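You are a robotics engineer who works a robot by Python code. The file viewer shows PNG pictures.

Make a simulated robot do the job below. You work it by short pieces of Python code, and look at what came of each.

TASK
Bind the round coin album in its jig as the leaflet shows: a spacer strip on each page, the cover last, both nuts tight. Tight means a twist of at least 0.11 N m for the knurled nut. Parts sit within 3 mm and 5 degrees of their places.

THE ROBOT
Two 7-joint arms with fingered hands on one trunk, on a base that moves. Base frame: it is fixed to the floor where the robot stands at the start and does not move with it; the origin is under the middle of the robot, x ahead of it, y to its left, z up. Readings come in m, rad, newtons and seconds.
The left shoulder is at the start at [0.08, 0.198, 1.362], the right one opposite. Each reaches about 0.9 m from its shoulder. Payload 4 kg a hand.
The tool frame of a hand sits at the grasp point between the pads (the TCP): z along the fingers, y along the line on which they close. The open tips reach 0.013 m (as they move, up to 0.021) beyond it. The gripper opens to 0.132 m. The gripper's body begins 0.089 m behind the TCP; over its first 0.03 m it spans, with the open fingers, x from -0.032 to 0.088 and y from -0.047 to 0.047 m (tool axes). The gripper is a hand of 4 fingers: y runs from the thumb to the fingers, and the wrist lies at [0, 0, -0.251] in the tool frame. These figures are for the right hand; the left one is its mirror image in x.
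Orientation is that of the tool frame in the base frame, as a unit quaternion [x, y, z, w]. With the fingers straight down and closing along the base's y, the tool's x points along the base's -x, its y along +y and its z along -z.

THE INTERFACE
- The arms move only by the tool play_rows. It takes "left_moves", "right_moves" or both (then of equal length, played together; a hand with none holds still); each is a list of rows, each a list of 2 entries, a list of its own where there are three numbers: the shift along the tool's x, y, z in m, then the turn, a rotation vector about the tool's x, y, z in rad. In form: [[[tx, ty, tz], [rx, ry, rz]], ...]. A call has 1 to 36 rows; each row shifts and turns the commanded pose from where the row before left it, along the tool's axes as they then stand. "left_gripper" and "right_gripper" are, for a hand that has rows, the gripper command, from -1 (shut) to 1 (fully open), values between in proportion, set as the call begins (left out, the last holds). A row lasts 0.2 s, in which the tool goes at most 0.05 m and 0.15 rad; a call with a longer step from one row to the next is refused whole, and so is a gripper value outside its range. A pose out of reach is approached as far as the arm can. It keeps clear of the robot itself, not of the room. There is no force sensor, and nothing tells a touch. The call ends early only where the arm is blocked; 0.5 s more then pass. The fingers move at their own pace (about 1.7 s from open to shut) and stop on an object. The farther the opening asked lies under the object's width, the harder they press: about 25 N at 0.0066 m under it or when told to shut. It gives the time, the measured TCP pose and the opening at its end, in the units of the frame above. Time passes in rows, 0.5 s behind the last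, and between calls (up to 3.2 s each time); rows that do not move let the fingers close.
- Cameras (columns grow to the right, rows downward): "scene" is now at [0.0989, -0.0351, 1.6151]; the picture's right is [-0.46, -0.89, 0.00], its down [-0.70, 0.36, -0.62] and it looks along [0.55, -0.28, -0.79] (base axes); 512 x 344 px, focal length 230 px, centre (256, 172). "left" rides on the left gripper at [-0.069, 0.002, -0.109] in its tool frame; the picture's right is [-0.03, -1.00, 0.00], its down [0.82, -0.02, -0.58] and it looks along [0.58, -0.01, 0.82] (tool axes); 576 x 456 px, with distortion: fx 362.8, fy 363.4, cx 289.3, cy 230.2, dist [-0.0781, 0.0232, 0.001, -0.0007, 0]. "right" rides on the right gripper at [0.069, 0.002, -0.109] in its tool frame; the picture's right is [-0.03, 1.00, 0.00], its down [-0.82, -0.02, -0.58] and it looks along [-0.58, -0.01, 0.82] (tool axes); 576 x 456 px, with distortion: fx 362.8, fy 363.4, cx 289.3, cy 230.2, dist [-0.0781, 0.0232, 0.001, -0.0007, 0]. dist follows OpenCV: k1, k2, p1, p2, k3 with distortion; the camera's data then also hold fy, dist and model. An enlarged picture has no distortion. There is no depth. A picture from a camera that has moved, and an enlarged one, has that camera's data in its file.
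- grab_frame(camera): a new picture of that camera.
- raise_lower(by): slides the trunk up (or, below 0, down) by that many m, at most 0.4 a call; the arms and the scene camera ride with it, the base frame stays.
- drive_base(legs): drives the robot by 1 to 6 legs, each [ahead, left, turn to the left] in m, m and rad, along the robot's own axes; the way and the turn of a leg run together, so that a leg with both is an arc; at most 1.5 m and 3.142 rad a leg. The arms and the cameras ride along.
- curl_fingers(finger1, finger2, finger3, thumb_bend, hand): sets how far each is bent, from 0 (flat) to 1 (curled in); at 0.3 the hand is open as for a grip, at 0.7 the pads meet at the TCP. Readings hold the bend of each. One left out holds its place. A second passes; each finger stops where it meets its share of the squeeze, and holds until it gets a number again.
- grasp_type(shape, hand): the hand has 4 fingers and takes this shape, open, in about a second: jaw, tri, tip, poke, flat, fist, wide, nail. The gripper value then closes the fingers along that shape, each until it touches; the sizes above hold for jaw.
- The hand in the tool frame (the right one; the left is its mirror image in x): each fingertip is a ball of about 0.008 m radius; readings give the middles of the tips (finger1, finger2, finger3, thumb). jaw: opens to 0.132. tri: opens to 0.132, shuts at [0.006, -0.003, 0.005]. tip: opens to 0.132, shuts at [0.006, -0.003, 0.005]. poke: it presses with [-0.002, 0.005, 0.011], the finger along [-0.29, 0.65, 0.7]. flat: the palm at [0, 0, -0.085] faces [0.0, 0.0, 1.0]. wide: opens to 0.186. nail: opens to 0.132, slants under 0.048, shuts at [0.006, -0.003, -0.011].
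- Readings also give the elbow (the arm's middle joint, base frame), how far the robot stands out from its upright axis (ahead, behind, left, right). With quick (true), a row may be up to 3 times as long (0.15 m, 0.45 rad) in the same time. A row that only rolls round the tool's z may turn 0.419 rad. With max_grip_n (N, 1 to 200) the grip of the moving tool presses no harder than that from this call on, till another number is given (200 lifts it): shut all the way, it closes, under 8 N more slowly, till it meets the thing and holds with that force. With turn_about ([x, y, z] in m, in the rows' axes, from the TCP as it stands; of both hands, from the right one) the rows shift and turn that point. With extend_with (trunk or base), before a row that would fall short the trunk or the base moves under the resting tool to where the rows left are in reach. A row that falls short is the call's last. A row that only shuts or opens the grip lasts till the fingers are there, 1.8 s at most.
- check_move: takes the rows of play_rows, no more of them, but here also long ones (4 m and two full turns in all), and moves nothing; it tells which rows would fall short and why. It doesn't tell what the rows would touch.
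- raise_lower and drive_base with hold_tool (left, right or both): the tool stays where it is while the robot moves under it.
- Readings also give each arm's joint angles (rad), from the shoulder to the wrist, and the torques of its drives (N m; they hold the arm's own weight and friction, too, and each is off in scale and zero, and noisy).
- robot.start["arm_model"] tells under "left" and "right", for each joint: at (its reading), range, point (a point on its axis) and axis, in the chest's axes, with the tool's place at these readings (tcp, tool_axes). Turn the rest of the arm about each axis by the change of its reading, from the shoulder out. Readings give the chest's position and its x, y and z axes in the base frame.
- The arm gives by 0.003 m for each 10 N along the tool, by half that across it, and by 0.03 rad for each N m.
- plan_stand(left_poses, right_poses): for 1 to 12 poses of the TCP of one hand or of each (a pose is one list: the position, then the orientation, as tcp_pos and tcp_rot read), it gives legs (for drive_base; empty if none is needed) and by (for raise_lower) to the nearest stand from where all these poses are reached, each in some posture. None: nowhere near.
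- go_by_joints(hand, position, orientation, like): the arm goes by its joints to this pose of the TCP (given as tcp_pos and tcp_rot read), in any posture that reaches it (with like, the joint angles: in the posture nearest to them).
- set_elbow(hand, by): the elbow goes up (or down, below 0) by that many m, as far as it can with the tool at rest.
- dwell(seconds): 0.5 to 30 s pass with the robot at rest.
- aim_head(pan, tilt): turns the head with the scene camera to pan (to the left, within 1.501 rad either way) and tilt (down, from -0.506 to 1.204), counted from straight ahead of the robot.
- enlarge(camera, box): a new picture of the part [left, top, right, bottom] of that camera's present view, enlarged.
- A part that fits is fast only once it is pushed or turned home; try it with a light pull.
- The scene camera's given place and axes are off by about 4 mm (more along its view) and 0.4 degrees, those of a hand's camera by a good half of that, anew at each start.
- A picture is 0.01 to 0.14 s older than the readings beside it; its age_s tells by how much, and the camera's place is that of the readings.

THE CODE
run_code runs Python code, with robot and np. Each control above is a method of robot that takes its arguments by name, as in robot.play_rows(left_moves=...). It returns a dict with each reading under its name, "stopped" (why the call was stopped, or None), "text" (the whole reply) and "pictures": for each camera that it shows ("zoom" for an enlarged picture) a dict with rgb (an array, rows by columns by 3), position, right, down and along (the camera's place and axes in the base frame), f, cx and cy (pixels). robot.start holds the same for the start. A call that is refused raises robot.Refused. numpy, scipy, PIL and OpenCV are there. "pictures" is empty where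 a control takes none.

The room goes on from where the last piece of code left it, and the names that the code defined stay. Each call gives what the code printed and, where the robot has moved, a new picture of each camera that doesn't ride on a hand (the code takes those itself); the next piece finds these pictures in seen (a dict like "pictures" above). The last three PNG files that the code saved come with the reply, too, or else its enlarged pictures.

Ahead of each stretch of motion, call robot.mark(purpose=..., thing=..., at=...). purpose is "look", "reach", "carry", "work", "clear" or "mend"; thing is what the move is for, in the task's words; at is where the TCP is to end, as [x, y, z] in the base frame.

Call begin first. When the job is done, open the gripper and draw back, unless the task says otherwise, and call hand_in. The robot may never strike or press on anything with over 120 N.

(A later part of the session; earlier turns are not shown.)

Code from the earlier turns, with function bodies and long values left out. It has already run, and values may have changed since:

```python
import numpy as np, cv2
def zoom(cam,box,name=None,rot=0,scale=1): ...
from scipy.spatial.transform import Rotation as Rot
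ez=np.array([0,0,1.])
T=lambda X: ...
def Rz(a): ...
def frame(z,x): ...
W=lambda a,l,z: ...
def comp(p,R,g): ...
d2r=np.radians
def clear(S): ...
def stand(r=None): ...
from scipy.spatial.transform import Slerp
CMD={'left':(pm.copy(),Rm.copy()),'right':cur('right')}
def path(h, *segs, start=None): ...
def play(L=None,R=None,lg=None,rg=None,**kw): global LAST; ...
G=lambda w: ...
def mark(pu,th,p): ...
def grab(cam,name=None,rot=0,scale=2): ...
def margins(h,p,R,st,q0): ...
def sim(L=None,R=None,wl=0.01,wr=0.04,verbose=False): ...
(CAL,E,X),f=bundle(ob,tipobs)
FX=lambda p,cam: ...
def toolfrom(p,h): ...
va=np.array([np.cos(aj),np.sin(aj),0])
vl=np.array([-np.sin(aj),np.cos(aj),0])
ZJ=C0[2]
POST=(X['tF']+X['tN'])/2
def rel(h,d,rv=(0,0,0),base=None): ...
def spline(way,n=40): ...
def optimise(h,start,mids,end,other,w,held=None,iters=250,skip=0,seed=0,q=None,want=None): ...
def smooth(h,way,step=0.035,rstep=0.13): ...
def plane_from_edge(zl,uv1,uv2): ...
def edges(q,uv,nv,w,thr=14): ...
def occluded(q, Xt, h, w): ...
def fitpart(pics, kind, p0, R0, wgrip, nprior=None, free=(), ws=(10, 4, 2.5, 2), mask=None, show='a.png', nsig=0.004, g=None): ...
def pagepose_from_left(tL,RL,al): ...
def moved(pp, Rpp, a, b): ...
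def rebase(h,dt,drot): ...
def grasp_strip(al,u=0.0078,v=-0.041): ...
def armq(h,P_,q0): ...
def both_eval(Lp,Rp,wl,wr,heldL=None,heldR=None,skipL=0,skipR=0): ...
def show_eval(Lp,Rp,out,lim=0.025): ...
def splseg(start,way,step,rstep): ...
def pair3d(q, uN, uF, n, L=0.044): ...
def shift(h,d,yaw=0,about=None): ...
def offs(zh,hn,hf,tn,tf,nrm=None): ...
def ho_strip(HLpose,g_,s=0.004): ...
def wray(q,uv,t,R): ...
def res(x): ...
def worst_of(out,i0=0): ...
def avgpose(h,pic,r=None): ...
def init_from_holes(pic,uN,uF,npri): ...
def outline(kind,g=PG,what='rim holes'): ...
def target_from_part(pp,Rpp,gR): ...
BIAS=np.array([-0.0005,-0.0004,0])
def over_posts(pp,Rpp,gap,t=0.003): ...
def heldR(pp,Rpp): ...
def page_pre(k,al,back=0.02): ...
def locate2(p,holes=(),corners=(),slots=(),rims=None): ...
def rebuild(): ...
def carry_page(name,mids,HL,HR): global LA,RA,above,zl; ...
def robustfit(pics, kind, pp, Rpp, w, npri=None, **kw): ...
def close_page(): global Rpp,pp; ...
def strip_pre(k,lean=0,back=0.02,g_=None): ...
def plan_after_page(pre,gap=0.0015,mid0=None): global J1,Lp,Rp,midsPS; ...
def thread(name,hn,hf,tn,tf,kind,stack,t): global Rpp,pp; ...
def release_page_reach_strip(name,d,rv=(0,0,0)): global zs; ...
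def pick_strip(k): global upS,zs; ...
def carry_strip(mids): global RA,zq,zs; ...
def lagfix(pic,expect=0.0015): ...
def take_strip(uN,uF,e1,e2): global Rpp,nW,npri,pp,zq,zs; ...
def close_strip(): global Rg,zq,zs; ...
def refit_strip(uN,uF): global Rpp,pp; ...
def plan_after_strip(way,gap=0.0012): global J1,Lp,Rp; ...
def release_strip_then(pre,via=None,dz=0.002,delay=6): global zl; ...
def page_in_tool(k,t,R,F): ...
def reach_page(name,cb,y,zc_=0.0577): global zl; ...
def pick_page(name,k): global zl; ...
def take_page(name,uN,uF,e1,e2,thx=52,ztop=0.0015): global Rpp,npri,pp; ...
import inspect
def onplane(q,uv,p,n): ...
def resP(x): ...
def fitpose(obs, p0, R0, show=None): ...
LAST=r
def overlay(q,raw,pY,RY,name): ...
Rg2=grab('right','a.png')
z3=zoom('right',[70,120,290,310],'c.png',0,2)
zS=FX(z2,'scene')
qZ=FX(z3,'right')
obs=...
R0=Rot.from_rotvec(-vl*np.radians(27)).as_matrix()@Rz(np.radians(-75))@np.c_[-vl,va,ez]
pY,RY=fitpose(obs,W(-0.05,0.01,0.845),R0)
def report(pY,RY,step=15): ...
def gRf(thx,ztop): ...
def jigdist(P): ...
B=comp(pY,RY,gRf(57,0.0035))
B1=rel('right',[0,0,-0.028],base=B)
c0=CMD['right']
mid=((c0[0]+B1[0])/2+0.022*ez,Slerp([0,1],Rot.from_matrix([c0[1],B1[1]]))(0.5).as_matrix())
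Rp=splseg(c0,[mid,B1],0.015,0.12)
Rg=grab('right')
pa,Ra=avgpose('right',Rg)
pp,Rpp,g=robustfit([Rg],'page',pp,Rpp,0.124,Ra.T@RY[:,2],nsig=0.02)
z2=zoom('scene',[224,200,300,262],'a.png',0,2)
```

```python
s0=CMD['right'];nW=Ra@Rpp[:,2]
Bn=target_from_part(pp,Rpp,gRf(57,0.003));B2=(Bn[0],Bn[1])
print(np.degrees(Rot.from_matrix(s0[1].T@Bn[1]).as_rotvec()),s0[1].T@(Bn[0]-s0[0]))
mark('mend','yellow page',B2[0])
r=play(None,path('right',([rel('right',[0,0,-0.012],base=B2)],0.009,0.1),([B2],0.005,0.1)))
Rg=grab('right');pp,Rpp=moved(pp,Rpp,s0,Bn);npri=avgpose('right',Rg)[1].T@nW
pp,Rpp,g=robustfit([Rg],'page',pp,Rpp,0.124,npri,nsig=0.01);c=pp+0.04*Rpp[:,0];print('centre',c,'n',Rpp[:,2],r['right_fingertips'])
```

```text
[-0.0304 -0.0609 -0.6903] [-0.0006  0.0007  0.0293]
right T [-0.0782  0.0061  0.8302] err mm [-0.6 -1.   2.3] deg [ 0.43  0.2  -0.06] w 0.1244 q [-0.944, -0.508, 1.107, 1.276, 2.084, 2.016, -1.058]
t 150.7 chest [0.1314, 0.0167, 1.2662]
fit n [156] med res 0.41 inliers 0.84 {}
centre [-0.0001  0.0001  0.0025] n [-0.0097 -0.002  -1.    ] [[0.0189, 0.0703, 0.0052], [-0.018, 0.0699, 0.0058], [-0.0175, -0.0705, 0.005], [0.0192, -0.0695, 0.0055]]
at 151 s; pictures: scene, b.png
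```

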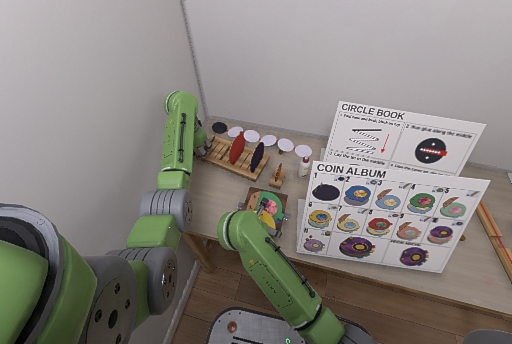

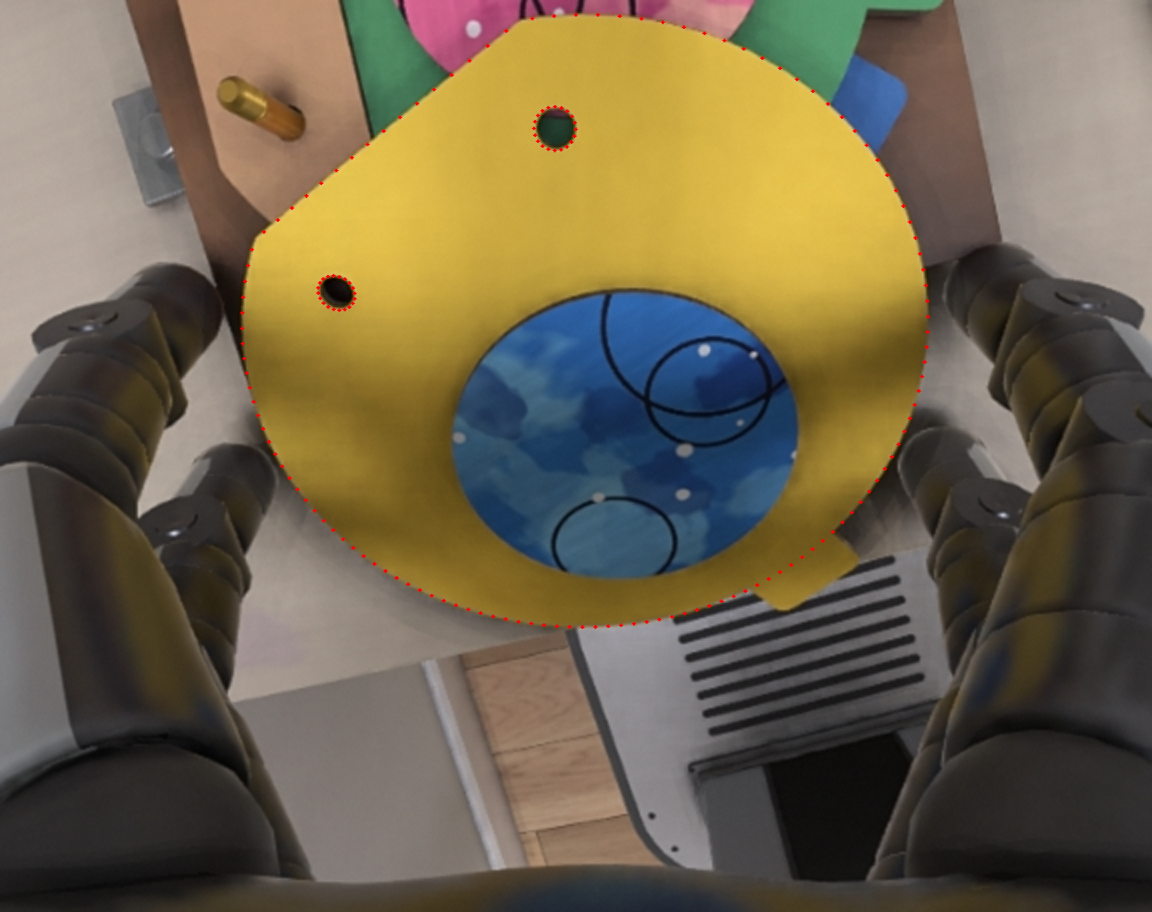

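```python
r=play(None,[CMD['right']],rg=-1,max_grip_n=8);print(r['right_fingertips'])
Rg=grab('right')
pp,Rpp,g=robustfit([Rg],'page',pp,Rpp,r['right_grip_width'],npri);print(pp,'centre',pp+0.04*Rpp[:,0],'n',Rpp[:,2])
print(BIAS)
```

```text
right T [-0.0798  0.0061  0.8294] err mm [-2.1 -0.5  1.5] deg [ 0.24  0.26 -0.22] w 0.1074 q [-0.944, -0.508, 1.107, 1.276, 2.084, 2.018, -1.056]
t 151.8 chest [0.131, 0.0166, 1.2662]
[[0.0178, 0.0623, 0.0041], [-0.018, 0.061, 0.0053], [-0.0186, -0.0619, 0.0048], [0.0187, -0.0617, 0.0044]]
fit n [121] med res 0.56 inliers 0.84 {}
[ 0.0346 -0.0219  0.0025] centre [0.0015 0.0005 0.0029] n [-0.0086  0.007  -0.9999]
[-0.0005 -0.0004  0.    ]
at 152 s; pictures: scene, b.png
```

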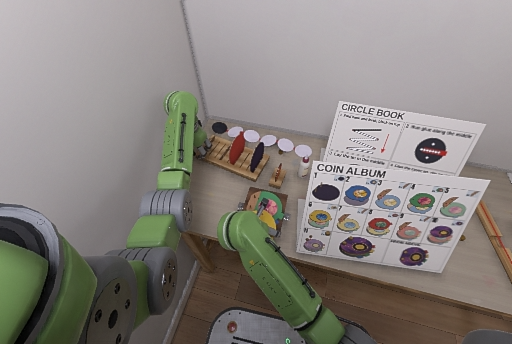

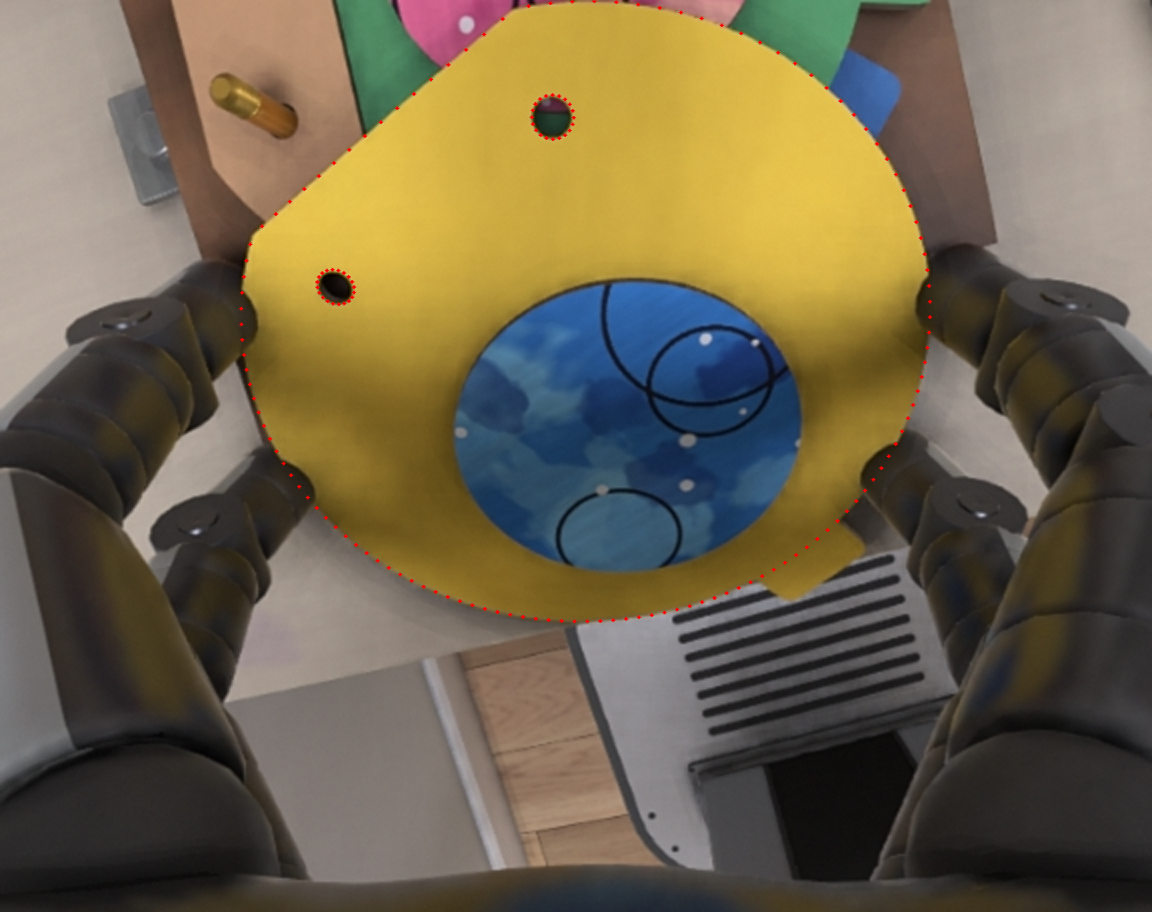

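```python
c0=CMD['right'];J1=over_posts(pp,Rpp,0.002)
U1=(c0[0]+0.014*nW+0.012*ez,c0[1]);S_=Slerp([0,1],Rot.from_matrix([c0[1],J1[1]]))
mid=(W(-0.05,0.004,0.884),S_(0.45).as_matrix());Jup=(J1[0]+0.016*ez,J1[1])
Rp=path('right',([U1],0.007,0.1))+splseg(U1,[mid,Jup],0.014,0.11)+path(None,([J1],0.006,0.1),start=Jup)
sim(None,Rp,wr=0.108)
rimP=outline('page')[0]
for P_ in Rp:
    Xw=P_[0]+(pp+rimP@Rpp.T)@P_[1].T;o=P_[0]+P_[1]@pp;Rw=P_[1]@Rpp
    u=Rw.T@(np.r_[X['tN'][:2],0.853]-o);print(round(Xw[:,2].min(),3),np.round(u,3),round(np.hypot(u[0]-0.04,u[1]),3),end=' | ')
```

```text
clear {'arms': (0.053, 3), 'Rleaf': (0.052, 9), 'Rtable': (0.01, 0), 'Rjig': (0.002, 0), 'Rcoin': (0.034, 15), 'Rcol': (0.046, 14)}
q {'left': array([ 0.251,  0.41 ,  0.553,  0.913,  0.686, -2.058, -1.395]), 'right': array([-0.5923, -0.0749,  1.325 ,  0.5417,  2.3194,  2.2577, -2.7256])}
19 rows; every row is in reach
0.806 [-0.027 -0.013 -0.004] 0.068 | 0.812 [-0.026 -0.014 -0.011] 0.067 | 0.818 [-0.025 -0.014 -0.017] 0.066 | 0.824 [-0.023 -0.015 -0.023] 0.065 | 0.833 [-0.017 -0.012 -0.026] 0.059 | 0.842 [-0.012 -0.009 -0.029] 0.053 | 0.85 [-0.007 -0.008 -0.032] 0.048 | 0.858 [-0.003 -0.008 -0.035] 0.044 | 0.864 [ 0.    -0.008 -0.036] 0.04 | 0.869 [ 0.003 -0.009 -0.036] 0.038 | 0.872 [ 0.005 -0.01  -0.035] 0.037 | 0.874 [ 0.005 -0.012 -0.033] 0.037 | 0.875 [ 0.005 -0.014 -0.031] 0.038 | 0.875 [ 0.004 -0.016 -0.028] 0.039 | 0.875 [ 0.002 -0.019 -0.024] 0.042 | 0.874 [-0.001 -0.022 -0.021] 0.046 | 0.869 [-0.001 -0.022 -0.016] 0.046 | 0.863 [-0.001 -0.022 -0.01 ] 0.046 | 0.858 [-0.001 -0.022 -0.005] 0.046 |
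at 152 s; pictures: scene
```

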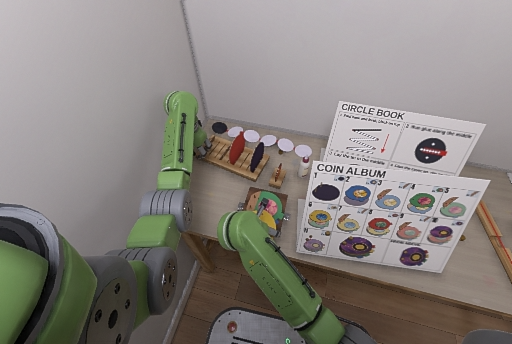

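```python
mark('mend','yellow page',J1[0])
r=play(None,Rp)
Rg=grab('right');a,b,g=robustfit([Rg],'page',pp,Rpp,r['right_grip_width'],None);print(a,'centre',a+0.04*b[:,0],'n',b[:,2]);pp,Rpp=a,b
zh=zoom('right',[150,40,300,170],'c.png',0,2)
```

```text
right T [-0.0011 -0.0012  0.8647] err mm [-0.  -0.9  3.8] deg [ 0.29  0.1  -0.09] w 0.0869 q [-0.586, -0.08, 1.332, 0.553, 2.311, 2.276, -2.738]
t 156.1 chest [0.133, 0.0169, 1.2664]
fit n [39] med res 0.73 inliers 0.64 {}
[ 0.0376 -0.0175  0.0062] centre [0.003  0.0027 0.0061] n [ 0.0263  0.0395 -0.9989]
at 157 s; pictures: scene, b.png, c.png
```

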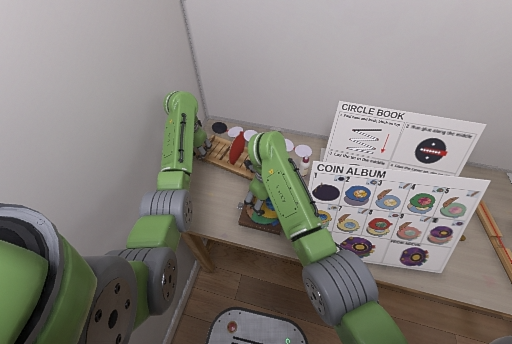

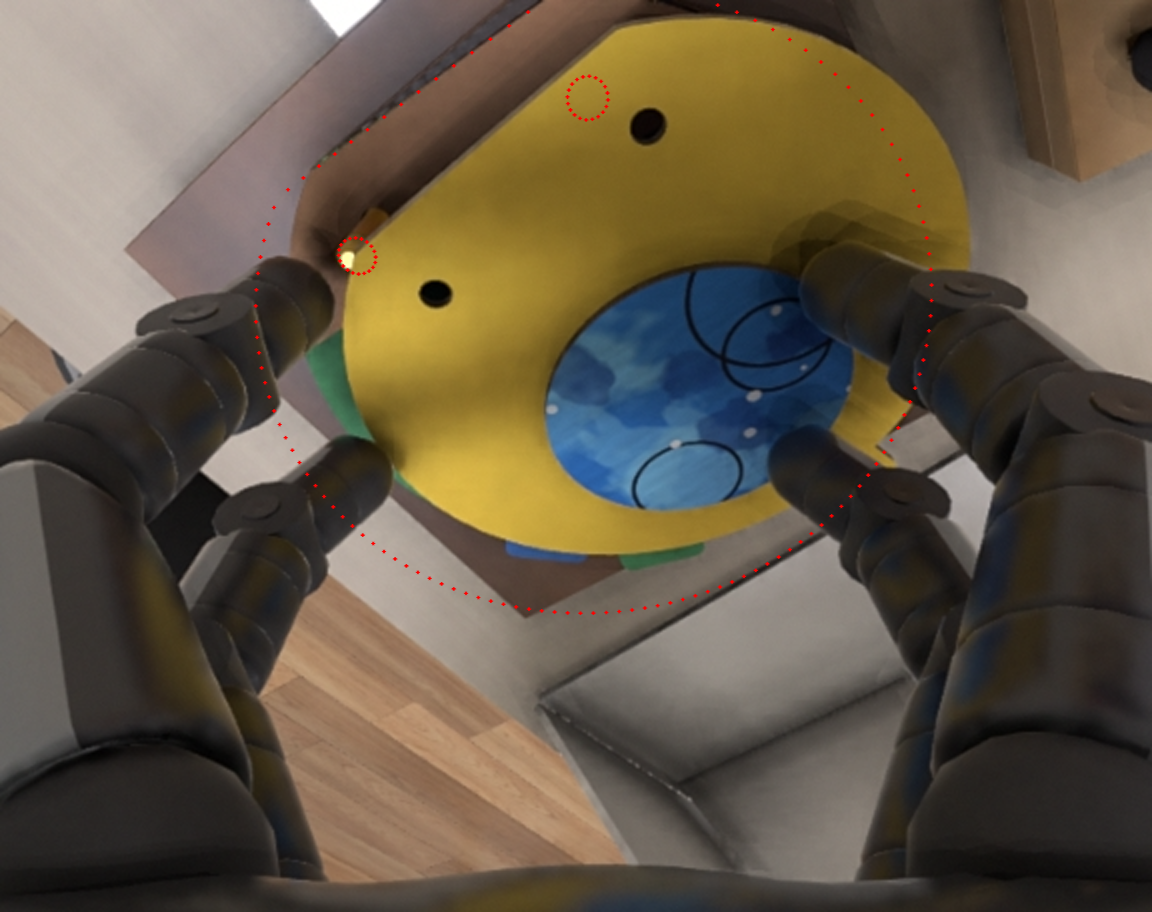

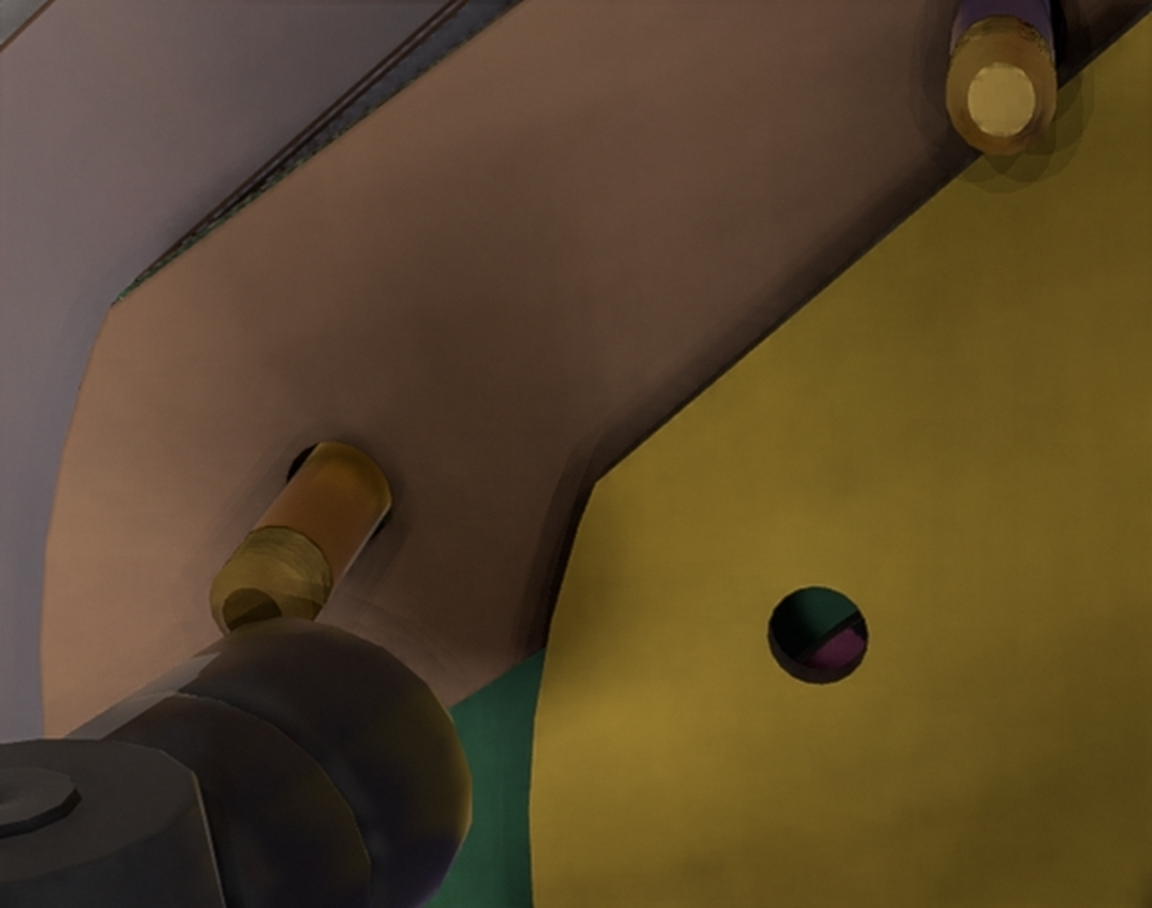

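```python
Rg2=grab('right','a.png')
z2=zoom('scene',[232,185,308,247],'b.png',0,2)
```

```text
at 159 s; pictures: a.png, b.png
```

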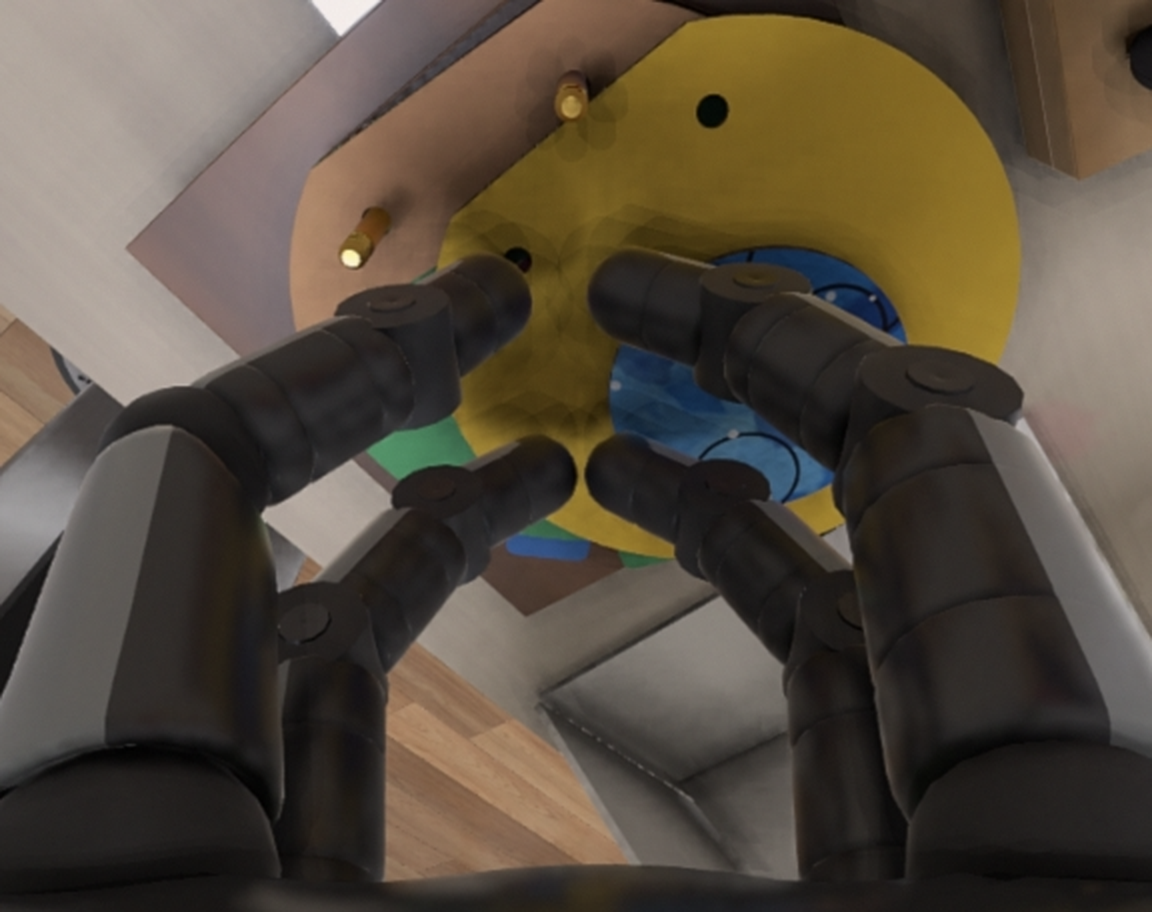

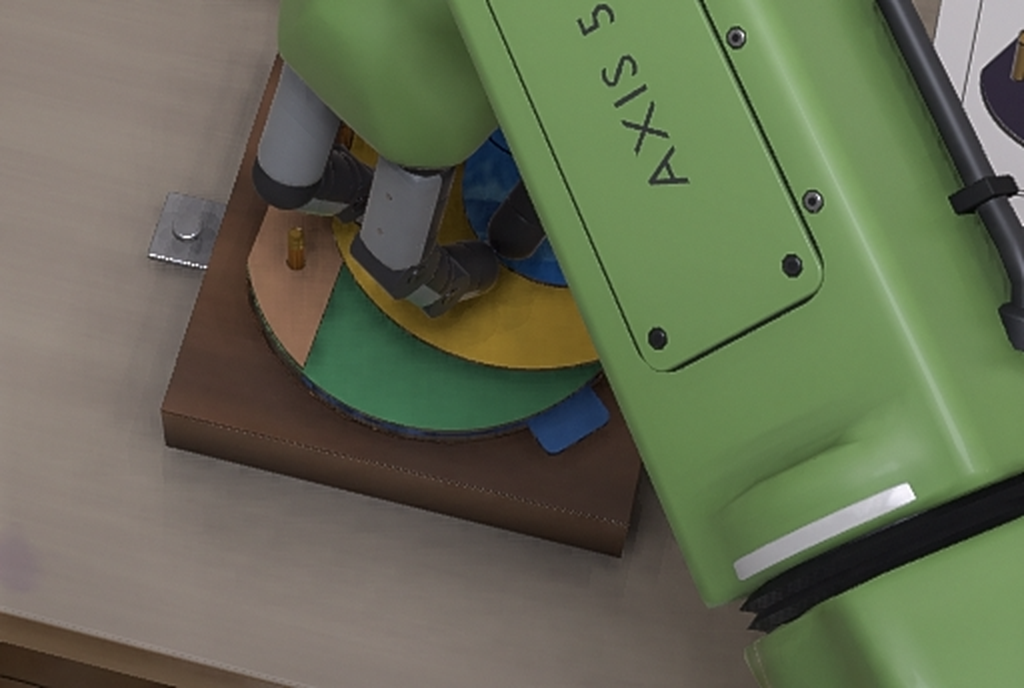

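```python
zS=FX(z2,'scene');qR=FX(Rg2,'right')
obs=[(qR,'hF',(712,110)),(qR,'hN',(517,261))]+[(zS,'rim',u) for u in[(340,250),(372,302),(430,345),(500,366),(570,367)]]
obs+=[(qR,'rim',u) for u in[(760,14),(860,32),(950,90),(1005,180),(1020,260),(1005,355),(470,447),(555,526),(640,553),(440,255)]]+[(qR,'flat',u) for u in[(480,193),(660,45)]]
pY,RY=fitpose(obs,W(0.015,0.015,0.8375),np.c_[-vl,va,ez]);report(pY,RY,30)
overlay(qR,Rg2,pY,RY,'a.png')
def circ(P):
    P=np.array(P);A=np.c_[2*P,np.ones(len(P))];s=np.linalg.lstsq(A,(P**2).sum(1),rcond=None)[0];return s[:2],np.sqrt(s[2]+s[:2]@s[:2])
print('yellow coin',circ([(RY.T@(onplane(qR,uv,pY+0.003*RY[:,2],RY[:,2])-pY))[:2] for uv in[(712,257),(780,248),(850,268),(900,325),(611,375),(620,425),(812,492)]]))
print(LAST['right_joint angles'],CMD['right'])
```

```text
res [-0.2  0.  -0.  -0.3 -0.6 -0.7 -0.1  0.6  0.4  0.  -0.1  0.   0.4  0.2 -0.4 -0.1 -0.2  0.8  0.2  0.3  0.3]
origin [ 0.6208 -0.0451  0.8363] centre T [ 0.0214 -0.0197  0.837 ] tilt 1.0405341748876271
30 T [0.0493 0.0334 0.8348]
60 T [0.0721 0.0123 0.8352]
90 T [ 0.0814 -0.0173  0.8358]
120 T [ 0.0746 -0.0476  0.8363]
150 T [ 0.0535 -0.0704  0.8367]
180 T [ 0.0238 -0.0797  0.8368]
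210 T [-0.0065 -0.0728  0.8367]
240 T [-0.0293 -0.0518  0.8363]
270 T [-0.0385 -0.0221  0.8357]
300 T [-0.0317  0.0082  0.8352]
330 T [-0.0106  0.031   0.8348]
u,v,n in T [array([ 0.04 , -0.999,  0.018]), array([0.999, 0.04 , 0.001]), array([-0.001,  0.018,  1.   ])]
yellow coin (array([0.0519, 0.0006]), np.float64(0.030856411490421565))
[-0.586, -0.08, 1.332, 0.553, 2.311, 2.276, -2.738] (array([ 0.594 , -0.0577,  0.8609]), array([[ 0.7979,  0.6027, -0.0026],
       [ 0.6027, -0.7979, -0.0108],
       [-0.0086,  0.007 , -0.9999]]))
at 159 s; pictures: a.png
```

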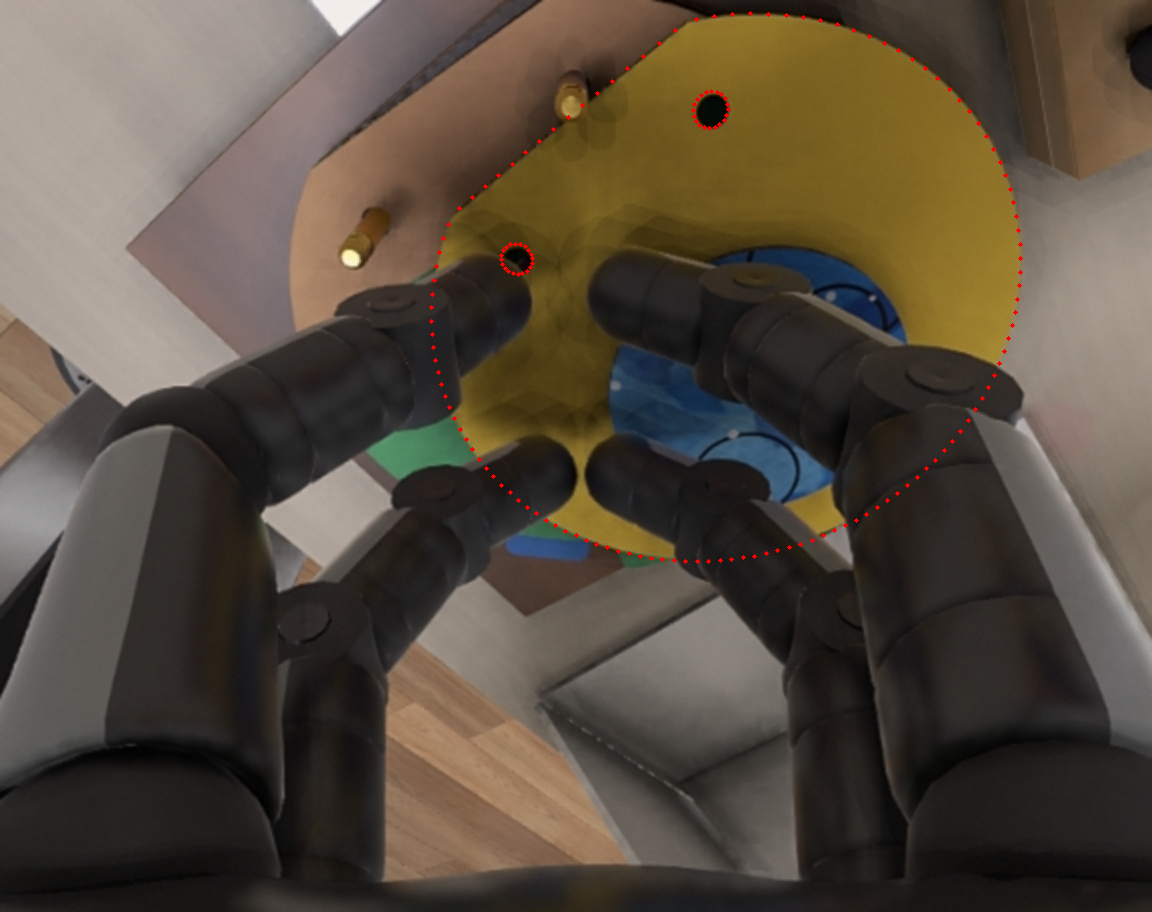

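```python
Rl=frame(-ez,CMD['right'][1][:,1]*[1,1,0]/np.linalg.norm(CMD['right'][1][:2,1]));print(Rl)
xT=np.array([Rl[:,0]@va,Rl[:,0]@vl]);cT=T(pY+0.04*RY[:,0])[:2];tgt=-0.049*xT;off=np.array([0.004,0.014])
Pa=W(*(cT+off),0.8475);Pb=W(*(tgt+off),0.8475);print(T(Pa),T(Pb))
Rp=path('right',([(Pa+0.010*ez,Rl)],0.012,0.1),([(Pa,Rl)],0.005,0.1))+[(Pa,Rl)]+path(None,([(Pb,Rl)],0.008,0.1),start=(Pa,Rl))
sim(None,Rp,wr=0.0)
mark('mend','yellow page',Pb)
r=play(None,Rp);print(r['right_fingertips'])
Rg2=grab('right','a.png');z2=zoom('scene',[232,190,308,252],'b.png',0,2)
```

```text
[[ 0.6027 -0.7979 -0.    ]
 [-0.7979 -0.6027 -0.    ]
 [ 0.      0.     -1.    ]]
[ 0.0254 -0.0057  0.8475] [-0.0367  0.0414  0.8475]
clear {'Rleaf': (0.054, 17), 'Rtable': (0.035, 17), 'Rjig': (-0.006, 22), 'Rcoin': (0.048, 15), 'Rcol': (0.047, 0)}
q {'left': array([ 0.251,  0.408,  0.557,  0.915,  0.688, -2.059, -1.393]), 'right': array([-0.7067, -0.0197,  1.0314,  0.8678,  2.23  ,  2.4032, -1.1374])}
29 rows; every row is in reach
right T [-0.019   0.0289  0.863 ] err mm [ 12.6 -17.5  15.5] deg [-3.07 -3.34 -1.22] w 0.0001 q [-0.686, -0.021, 1.056, 0.881, 2.15, 2.41, -1.161]
STOPPED stopped in row 29 (right hand): the arm was blocked; the commanded pose is now the measured one time: 165.1
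left_tcp_pos: [0.8394, 0.1734, 0.8586]
left_tcp_rot: [0.958, -0.267, 0.099, -0.026]
left_grip_width: 0.01
left_shape: jaw
left_bend: [0.67, 0.67, 0.67, 0.67]
left_fingertips: [[-0.0186, 0.0137, 0.005], [0.0184, 0.0132, 0.0048], [0.0178, -0.0122, 0.0047], [-0.0184, -0.013, 0.0051]]
left_joint angles: [0.253, 0.401, 0.562, 0.92, 0.691, -2.065, -1.391]
left_joint torques: [-1.14, 13.74, 9.62, 6.56, -0.14, 0.08, 0.21]
left_elbow: [0.4809, 0.1784, 1.0449]
right_tcp_pos: [0.5869, -0.0243, 0.863]
right_tcp_rot: [0.89, -0.455, 0.038, 0.011]
right_grip_width: 0.0001
right_shape: jaw
right_b
[[0.0179, 0.0015, 0.0038], [-0.0176, 0.0058, 0.0059], [-0.0179, -0.0024, 0.0039], [0.0181, -0.007, 0.0044]]
at 165 s; pictures: scene, a.png, b.png
```

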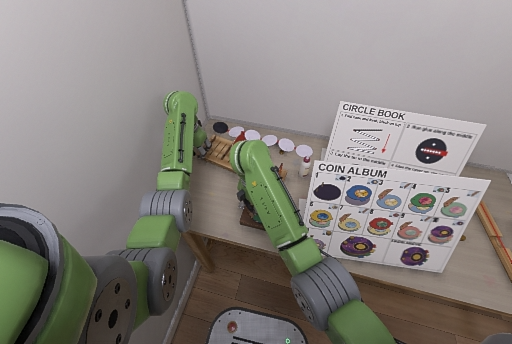

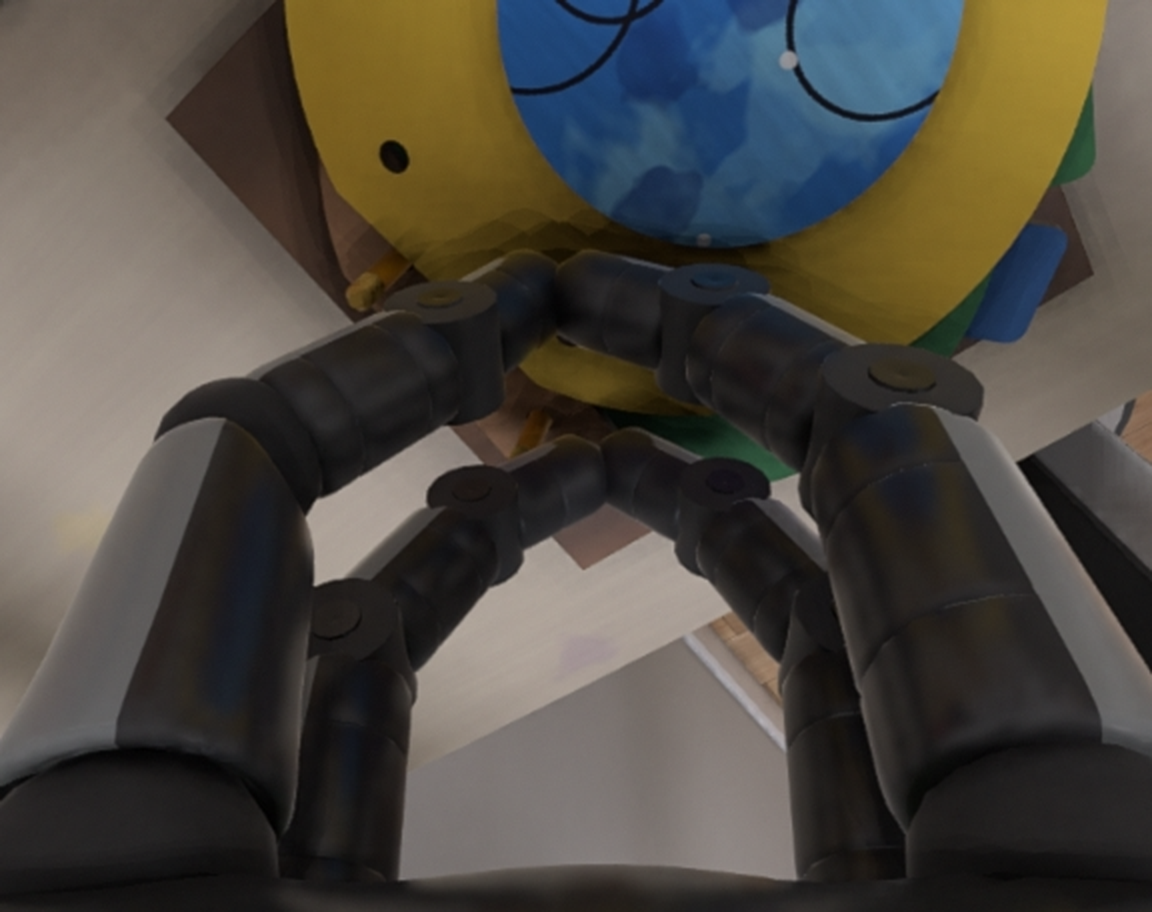

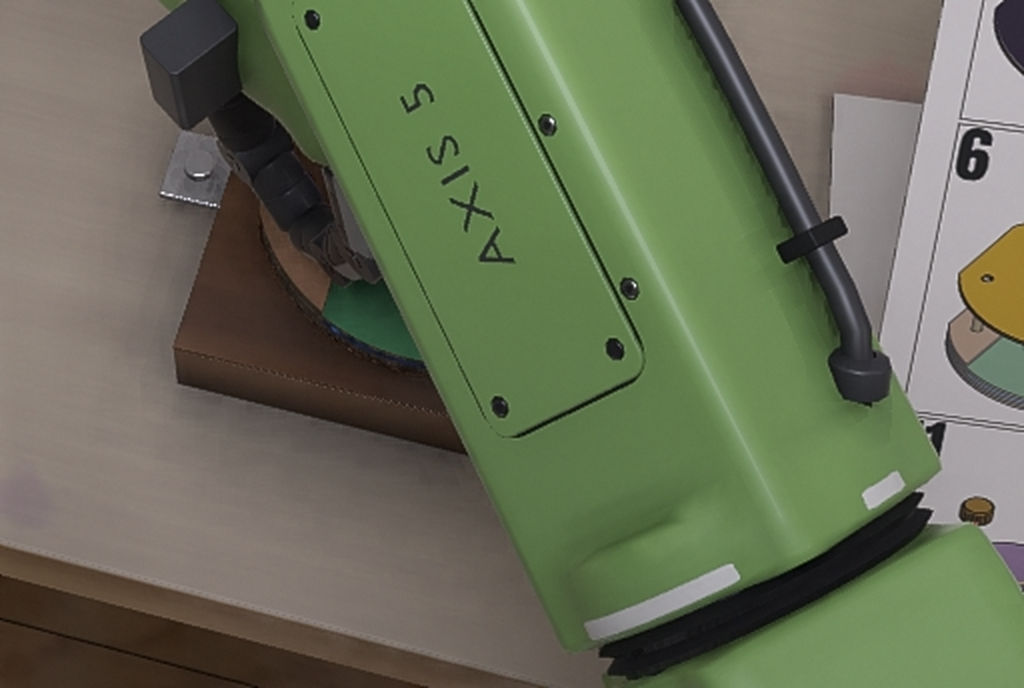

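```python
print(r['text'][600:])
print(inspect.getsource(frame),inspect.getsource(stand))
zz=zoom('right',[130,0,580,260],'a.png',0,2)
zs=zoom('left',[185,125,405,350],'c.png',0,2)
```

```text
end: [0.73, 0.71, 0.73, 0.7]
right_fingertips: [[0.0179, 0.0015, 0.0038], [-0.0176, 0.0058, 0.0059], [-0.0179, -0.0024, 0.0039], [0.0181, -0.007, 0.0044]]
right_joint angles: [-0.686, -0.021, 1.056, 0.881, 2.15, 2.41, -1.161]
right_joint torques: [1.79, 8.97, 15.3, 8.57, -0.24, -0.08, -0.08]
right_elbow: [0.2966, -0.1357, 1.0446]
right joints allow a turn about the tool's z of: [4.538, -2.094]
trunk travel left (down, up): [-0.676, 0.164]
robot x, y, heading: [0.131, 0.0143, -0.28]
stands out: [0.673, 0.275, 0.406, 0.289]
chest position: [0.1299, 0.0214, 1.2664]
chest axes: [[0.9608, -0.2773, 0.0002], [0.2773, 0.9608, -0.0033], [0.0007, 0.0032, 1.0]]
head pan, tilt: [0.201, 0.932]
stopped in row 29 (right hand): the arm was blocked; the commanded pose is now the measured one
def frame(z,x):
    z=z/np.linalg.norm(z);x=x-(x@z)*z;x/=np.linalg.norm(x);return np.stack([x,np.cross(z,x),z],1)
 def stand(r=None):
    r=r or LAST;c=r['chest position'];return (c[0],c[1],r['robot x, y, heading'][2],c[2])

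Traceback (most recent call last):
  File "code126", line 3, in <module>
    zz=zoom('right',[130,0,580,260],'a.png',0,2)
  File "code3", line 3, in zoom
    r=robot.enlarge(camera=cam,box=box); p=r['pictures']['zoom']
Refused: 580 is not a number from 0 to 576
at 165 s; pictures: none, as the robot has not moved
```

```python
zz=zoom('right',[130,0,570,300],'a.png',0,2)
zs=zoom('left',[185,125,405,350],'c.png',0,2)
Rg2=grab('right','b.png')
print(toolfrom(Rg2,'right'),CMD['right'])
```

```text
(array([ 0.5906, -0.0248,  0.8607]), array([[ 0.5827, -0.811 ,  0.0527],
       [-0.8095, -0.585 , -0.0499],
       [ 0.0713, -0.0135, -0.9974]])) (array([ 0.5869, -0.0243,  0.863 ]), array([[ 0.5833, -0.8102,  0.0576],
       [-0.8085, -0.586 , -0.0541],
       [ 0.0776, -0.015 , -0.9969]]))
at 165 s; pictures: a.png, c.png, b.png
```

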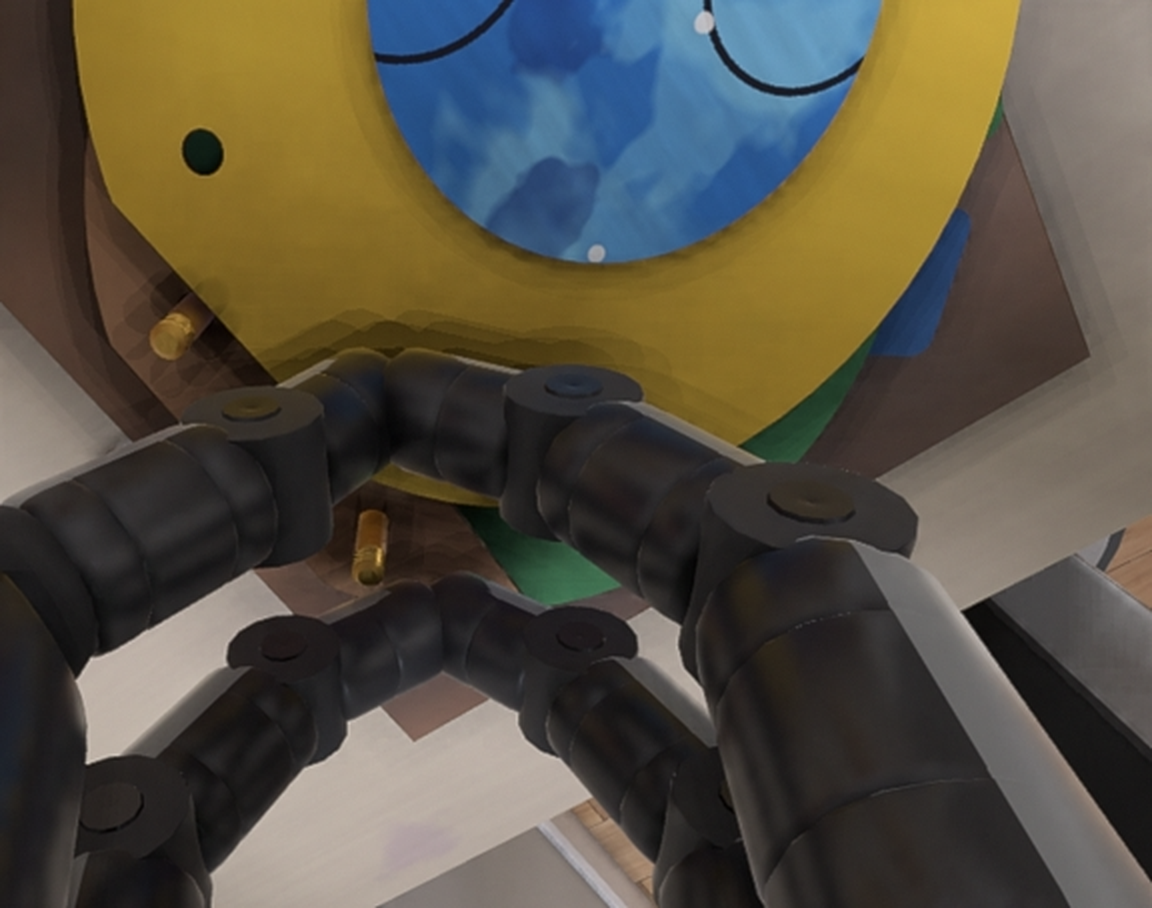

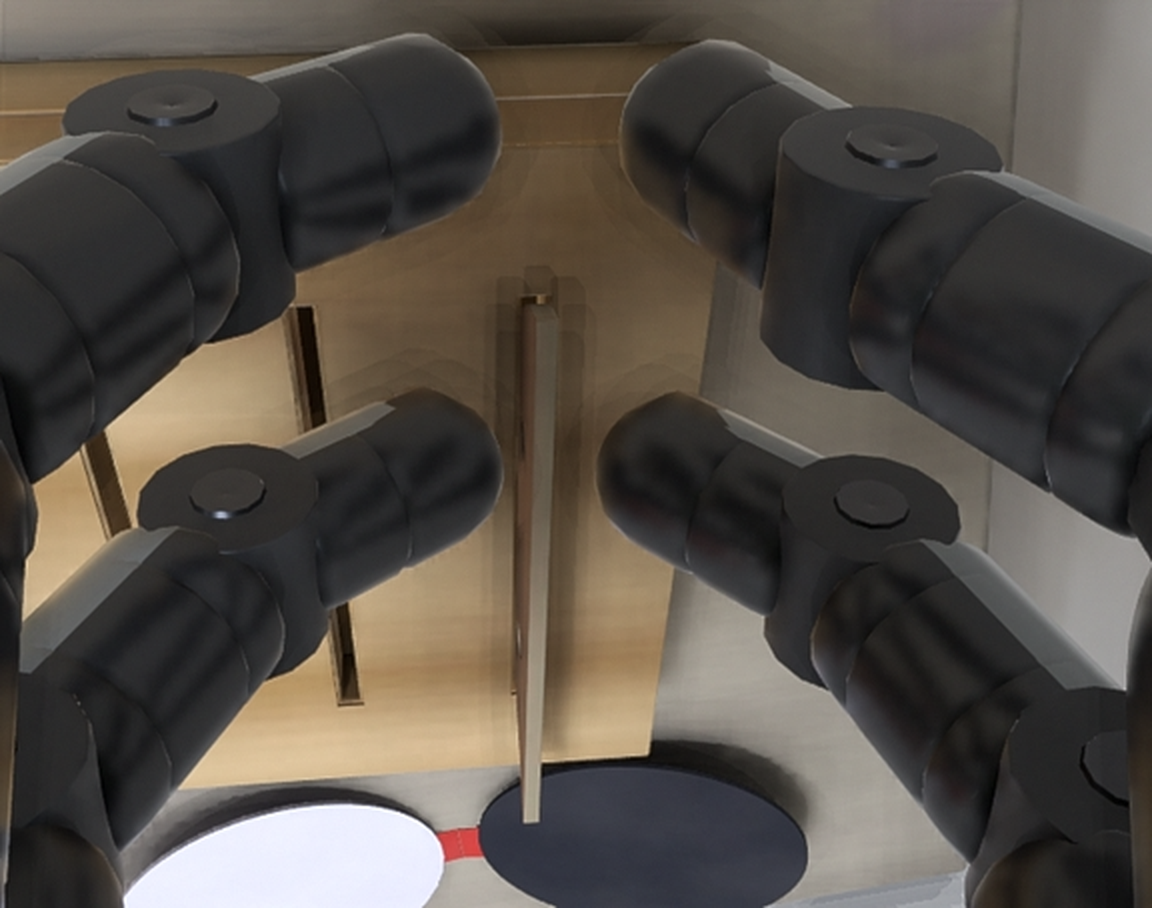

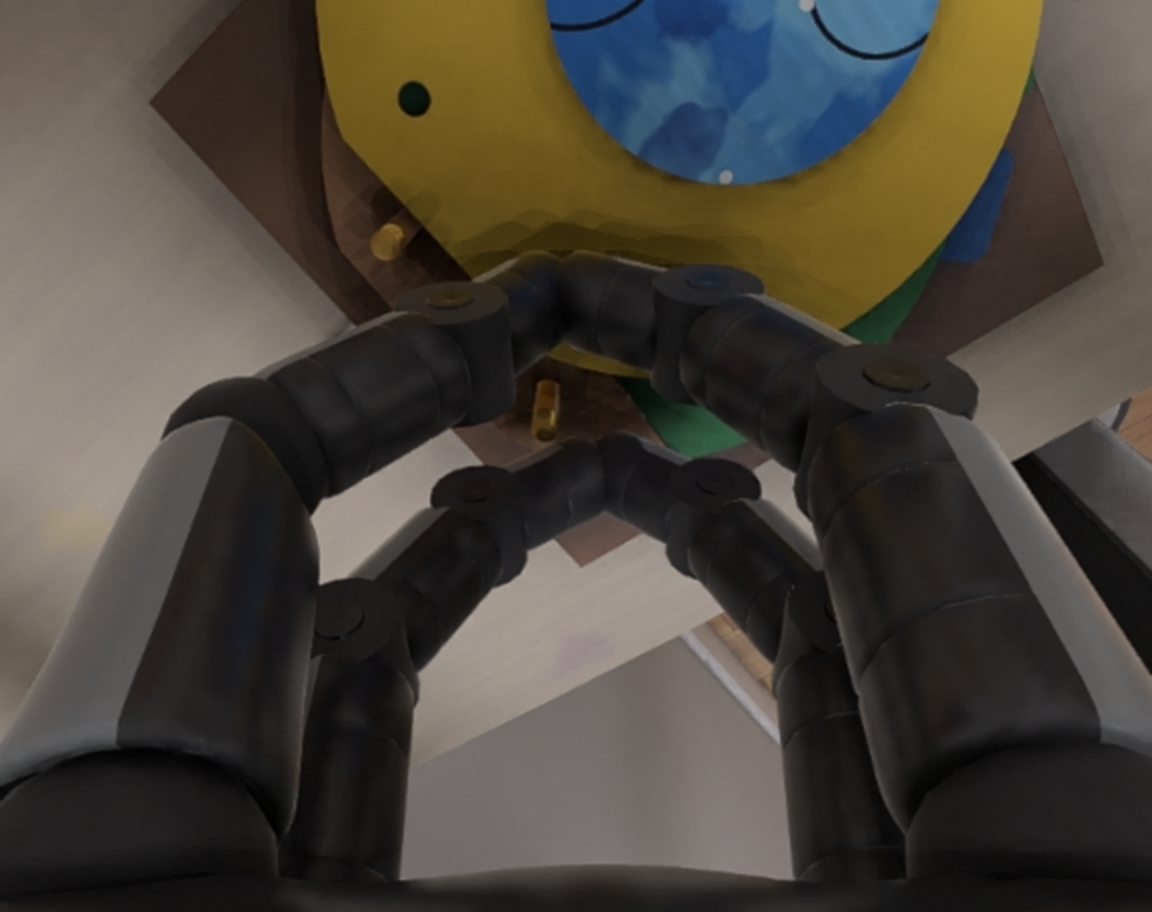

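```python
c=robot.check_move(right_moves=[[[0,0,-0.001],[0,0,0]]]);print({k:v for k,v in c.items() if k not in('pictures',)})
qR=FX(Rg2,'right');qZ=FX(zz,'right')
obs=[(qZ,'hF',(203,152))]+[(qZ,'rim',u) for u in[(75,20),(80,90),(98,165),(1018,20),(992,125),(950,225),(880,325),(800,400),(745,442),(470,503),(400,489)]]+[(qZ,'flat',u) for u in[(125,217),(200,298),(275,382)]]
pY2,RY2=fitpose(obs,pY,RY);report(pY2,RY2,60)
for uv in[(170,340),(369,573)]:print('post',T(onplane(qZ,uv,POST,ez)))
print(T(np.r_[X['tN'][:2],0.853]),T(np.r_[X['tF'][:2],0.853]))
for uv in[(150,103),(582,568),(1103,263)]:print('jig corner',T(onplane(qR,uv,ZJ*ez,ez)))
```

```text
{'stopped': None, 'text': 'every row is in reach\nright fingertips at the last pose, as now bent (base frame): [[0.601, -0.044, 0.858], [0.577, -0.018, 0.854], [0.582, -0.014, 0.856], [0.608, -0.04, 0.858]]', 'every row is in reach': '', 'right fingertips at the last pose, as now bent (base frame)': [[0.601, -0.044, 0.858], [0.577, -0.018, 0.854], [0.582, -0.014, 0.856], [0.608, -0.04, 0.858]]}
res [-0.3  0.1  0.3 -0.2 -0.2  0.2 -0.1 -0.4 -0.1  0.4 -0.1  0.2  0.1 -0.  -0.  -0.3]
origin [ 0.6208 -0.0421  0.8402] centre T [ 0.0224 -0.0167  0.8382] tilt 6.909287978816663
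30 T [0.0473 0.0379 0.8363]
90 T [ 0.0816 -0.011   0.8304]
150 T [ 0.0565 -0.0655  0.8311]
210 T [-0.0028 -0.0712  0.8377]
270 T [-0.0371 -0.0223  0.8436]
330 T [-0.0121  0.0322  0.8428]
u,v,n in T [array([ 0.089, -0.995, -0.049]), array([ 0.99 ,  0.094, -0.11 ]), array([ 0.114, -0.039,  0.993])]
post [0.0256 0.0407 0.853 ]
post [-0.0183  0.0412  0.853 ]
[-0.0219  0.0411  0.853 ] [0.0222 0.0411 0.853 ]
jig corner [0.0724 0.0688 0.8252]
jig corner [-0.0679  0.0694  0.8252]
jig corner [-0.0672 -0.0689  0.8252]
at 165 s; pictures: scene
```

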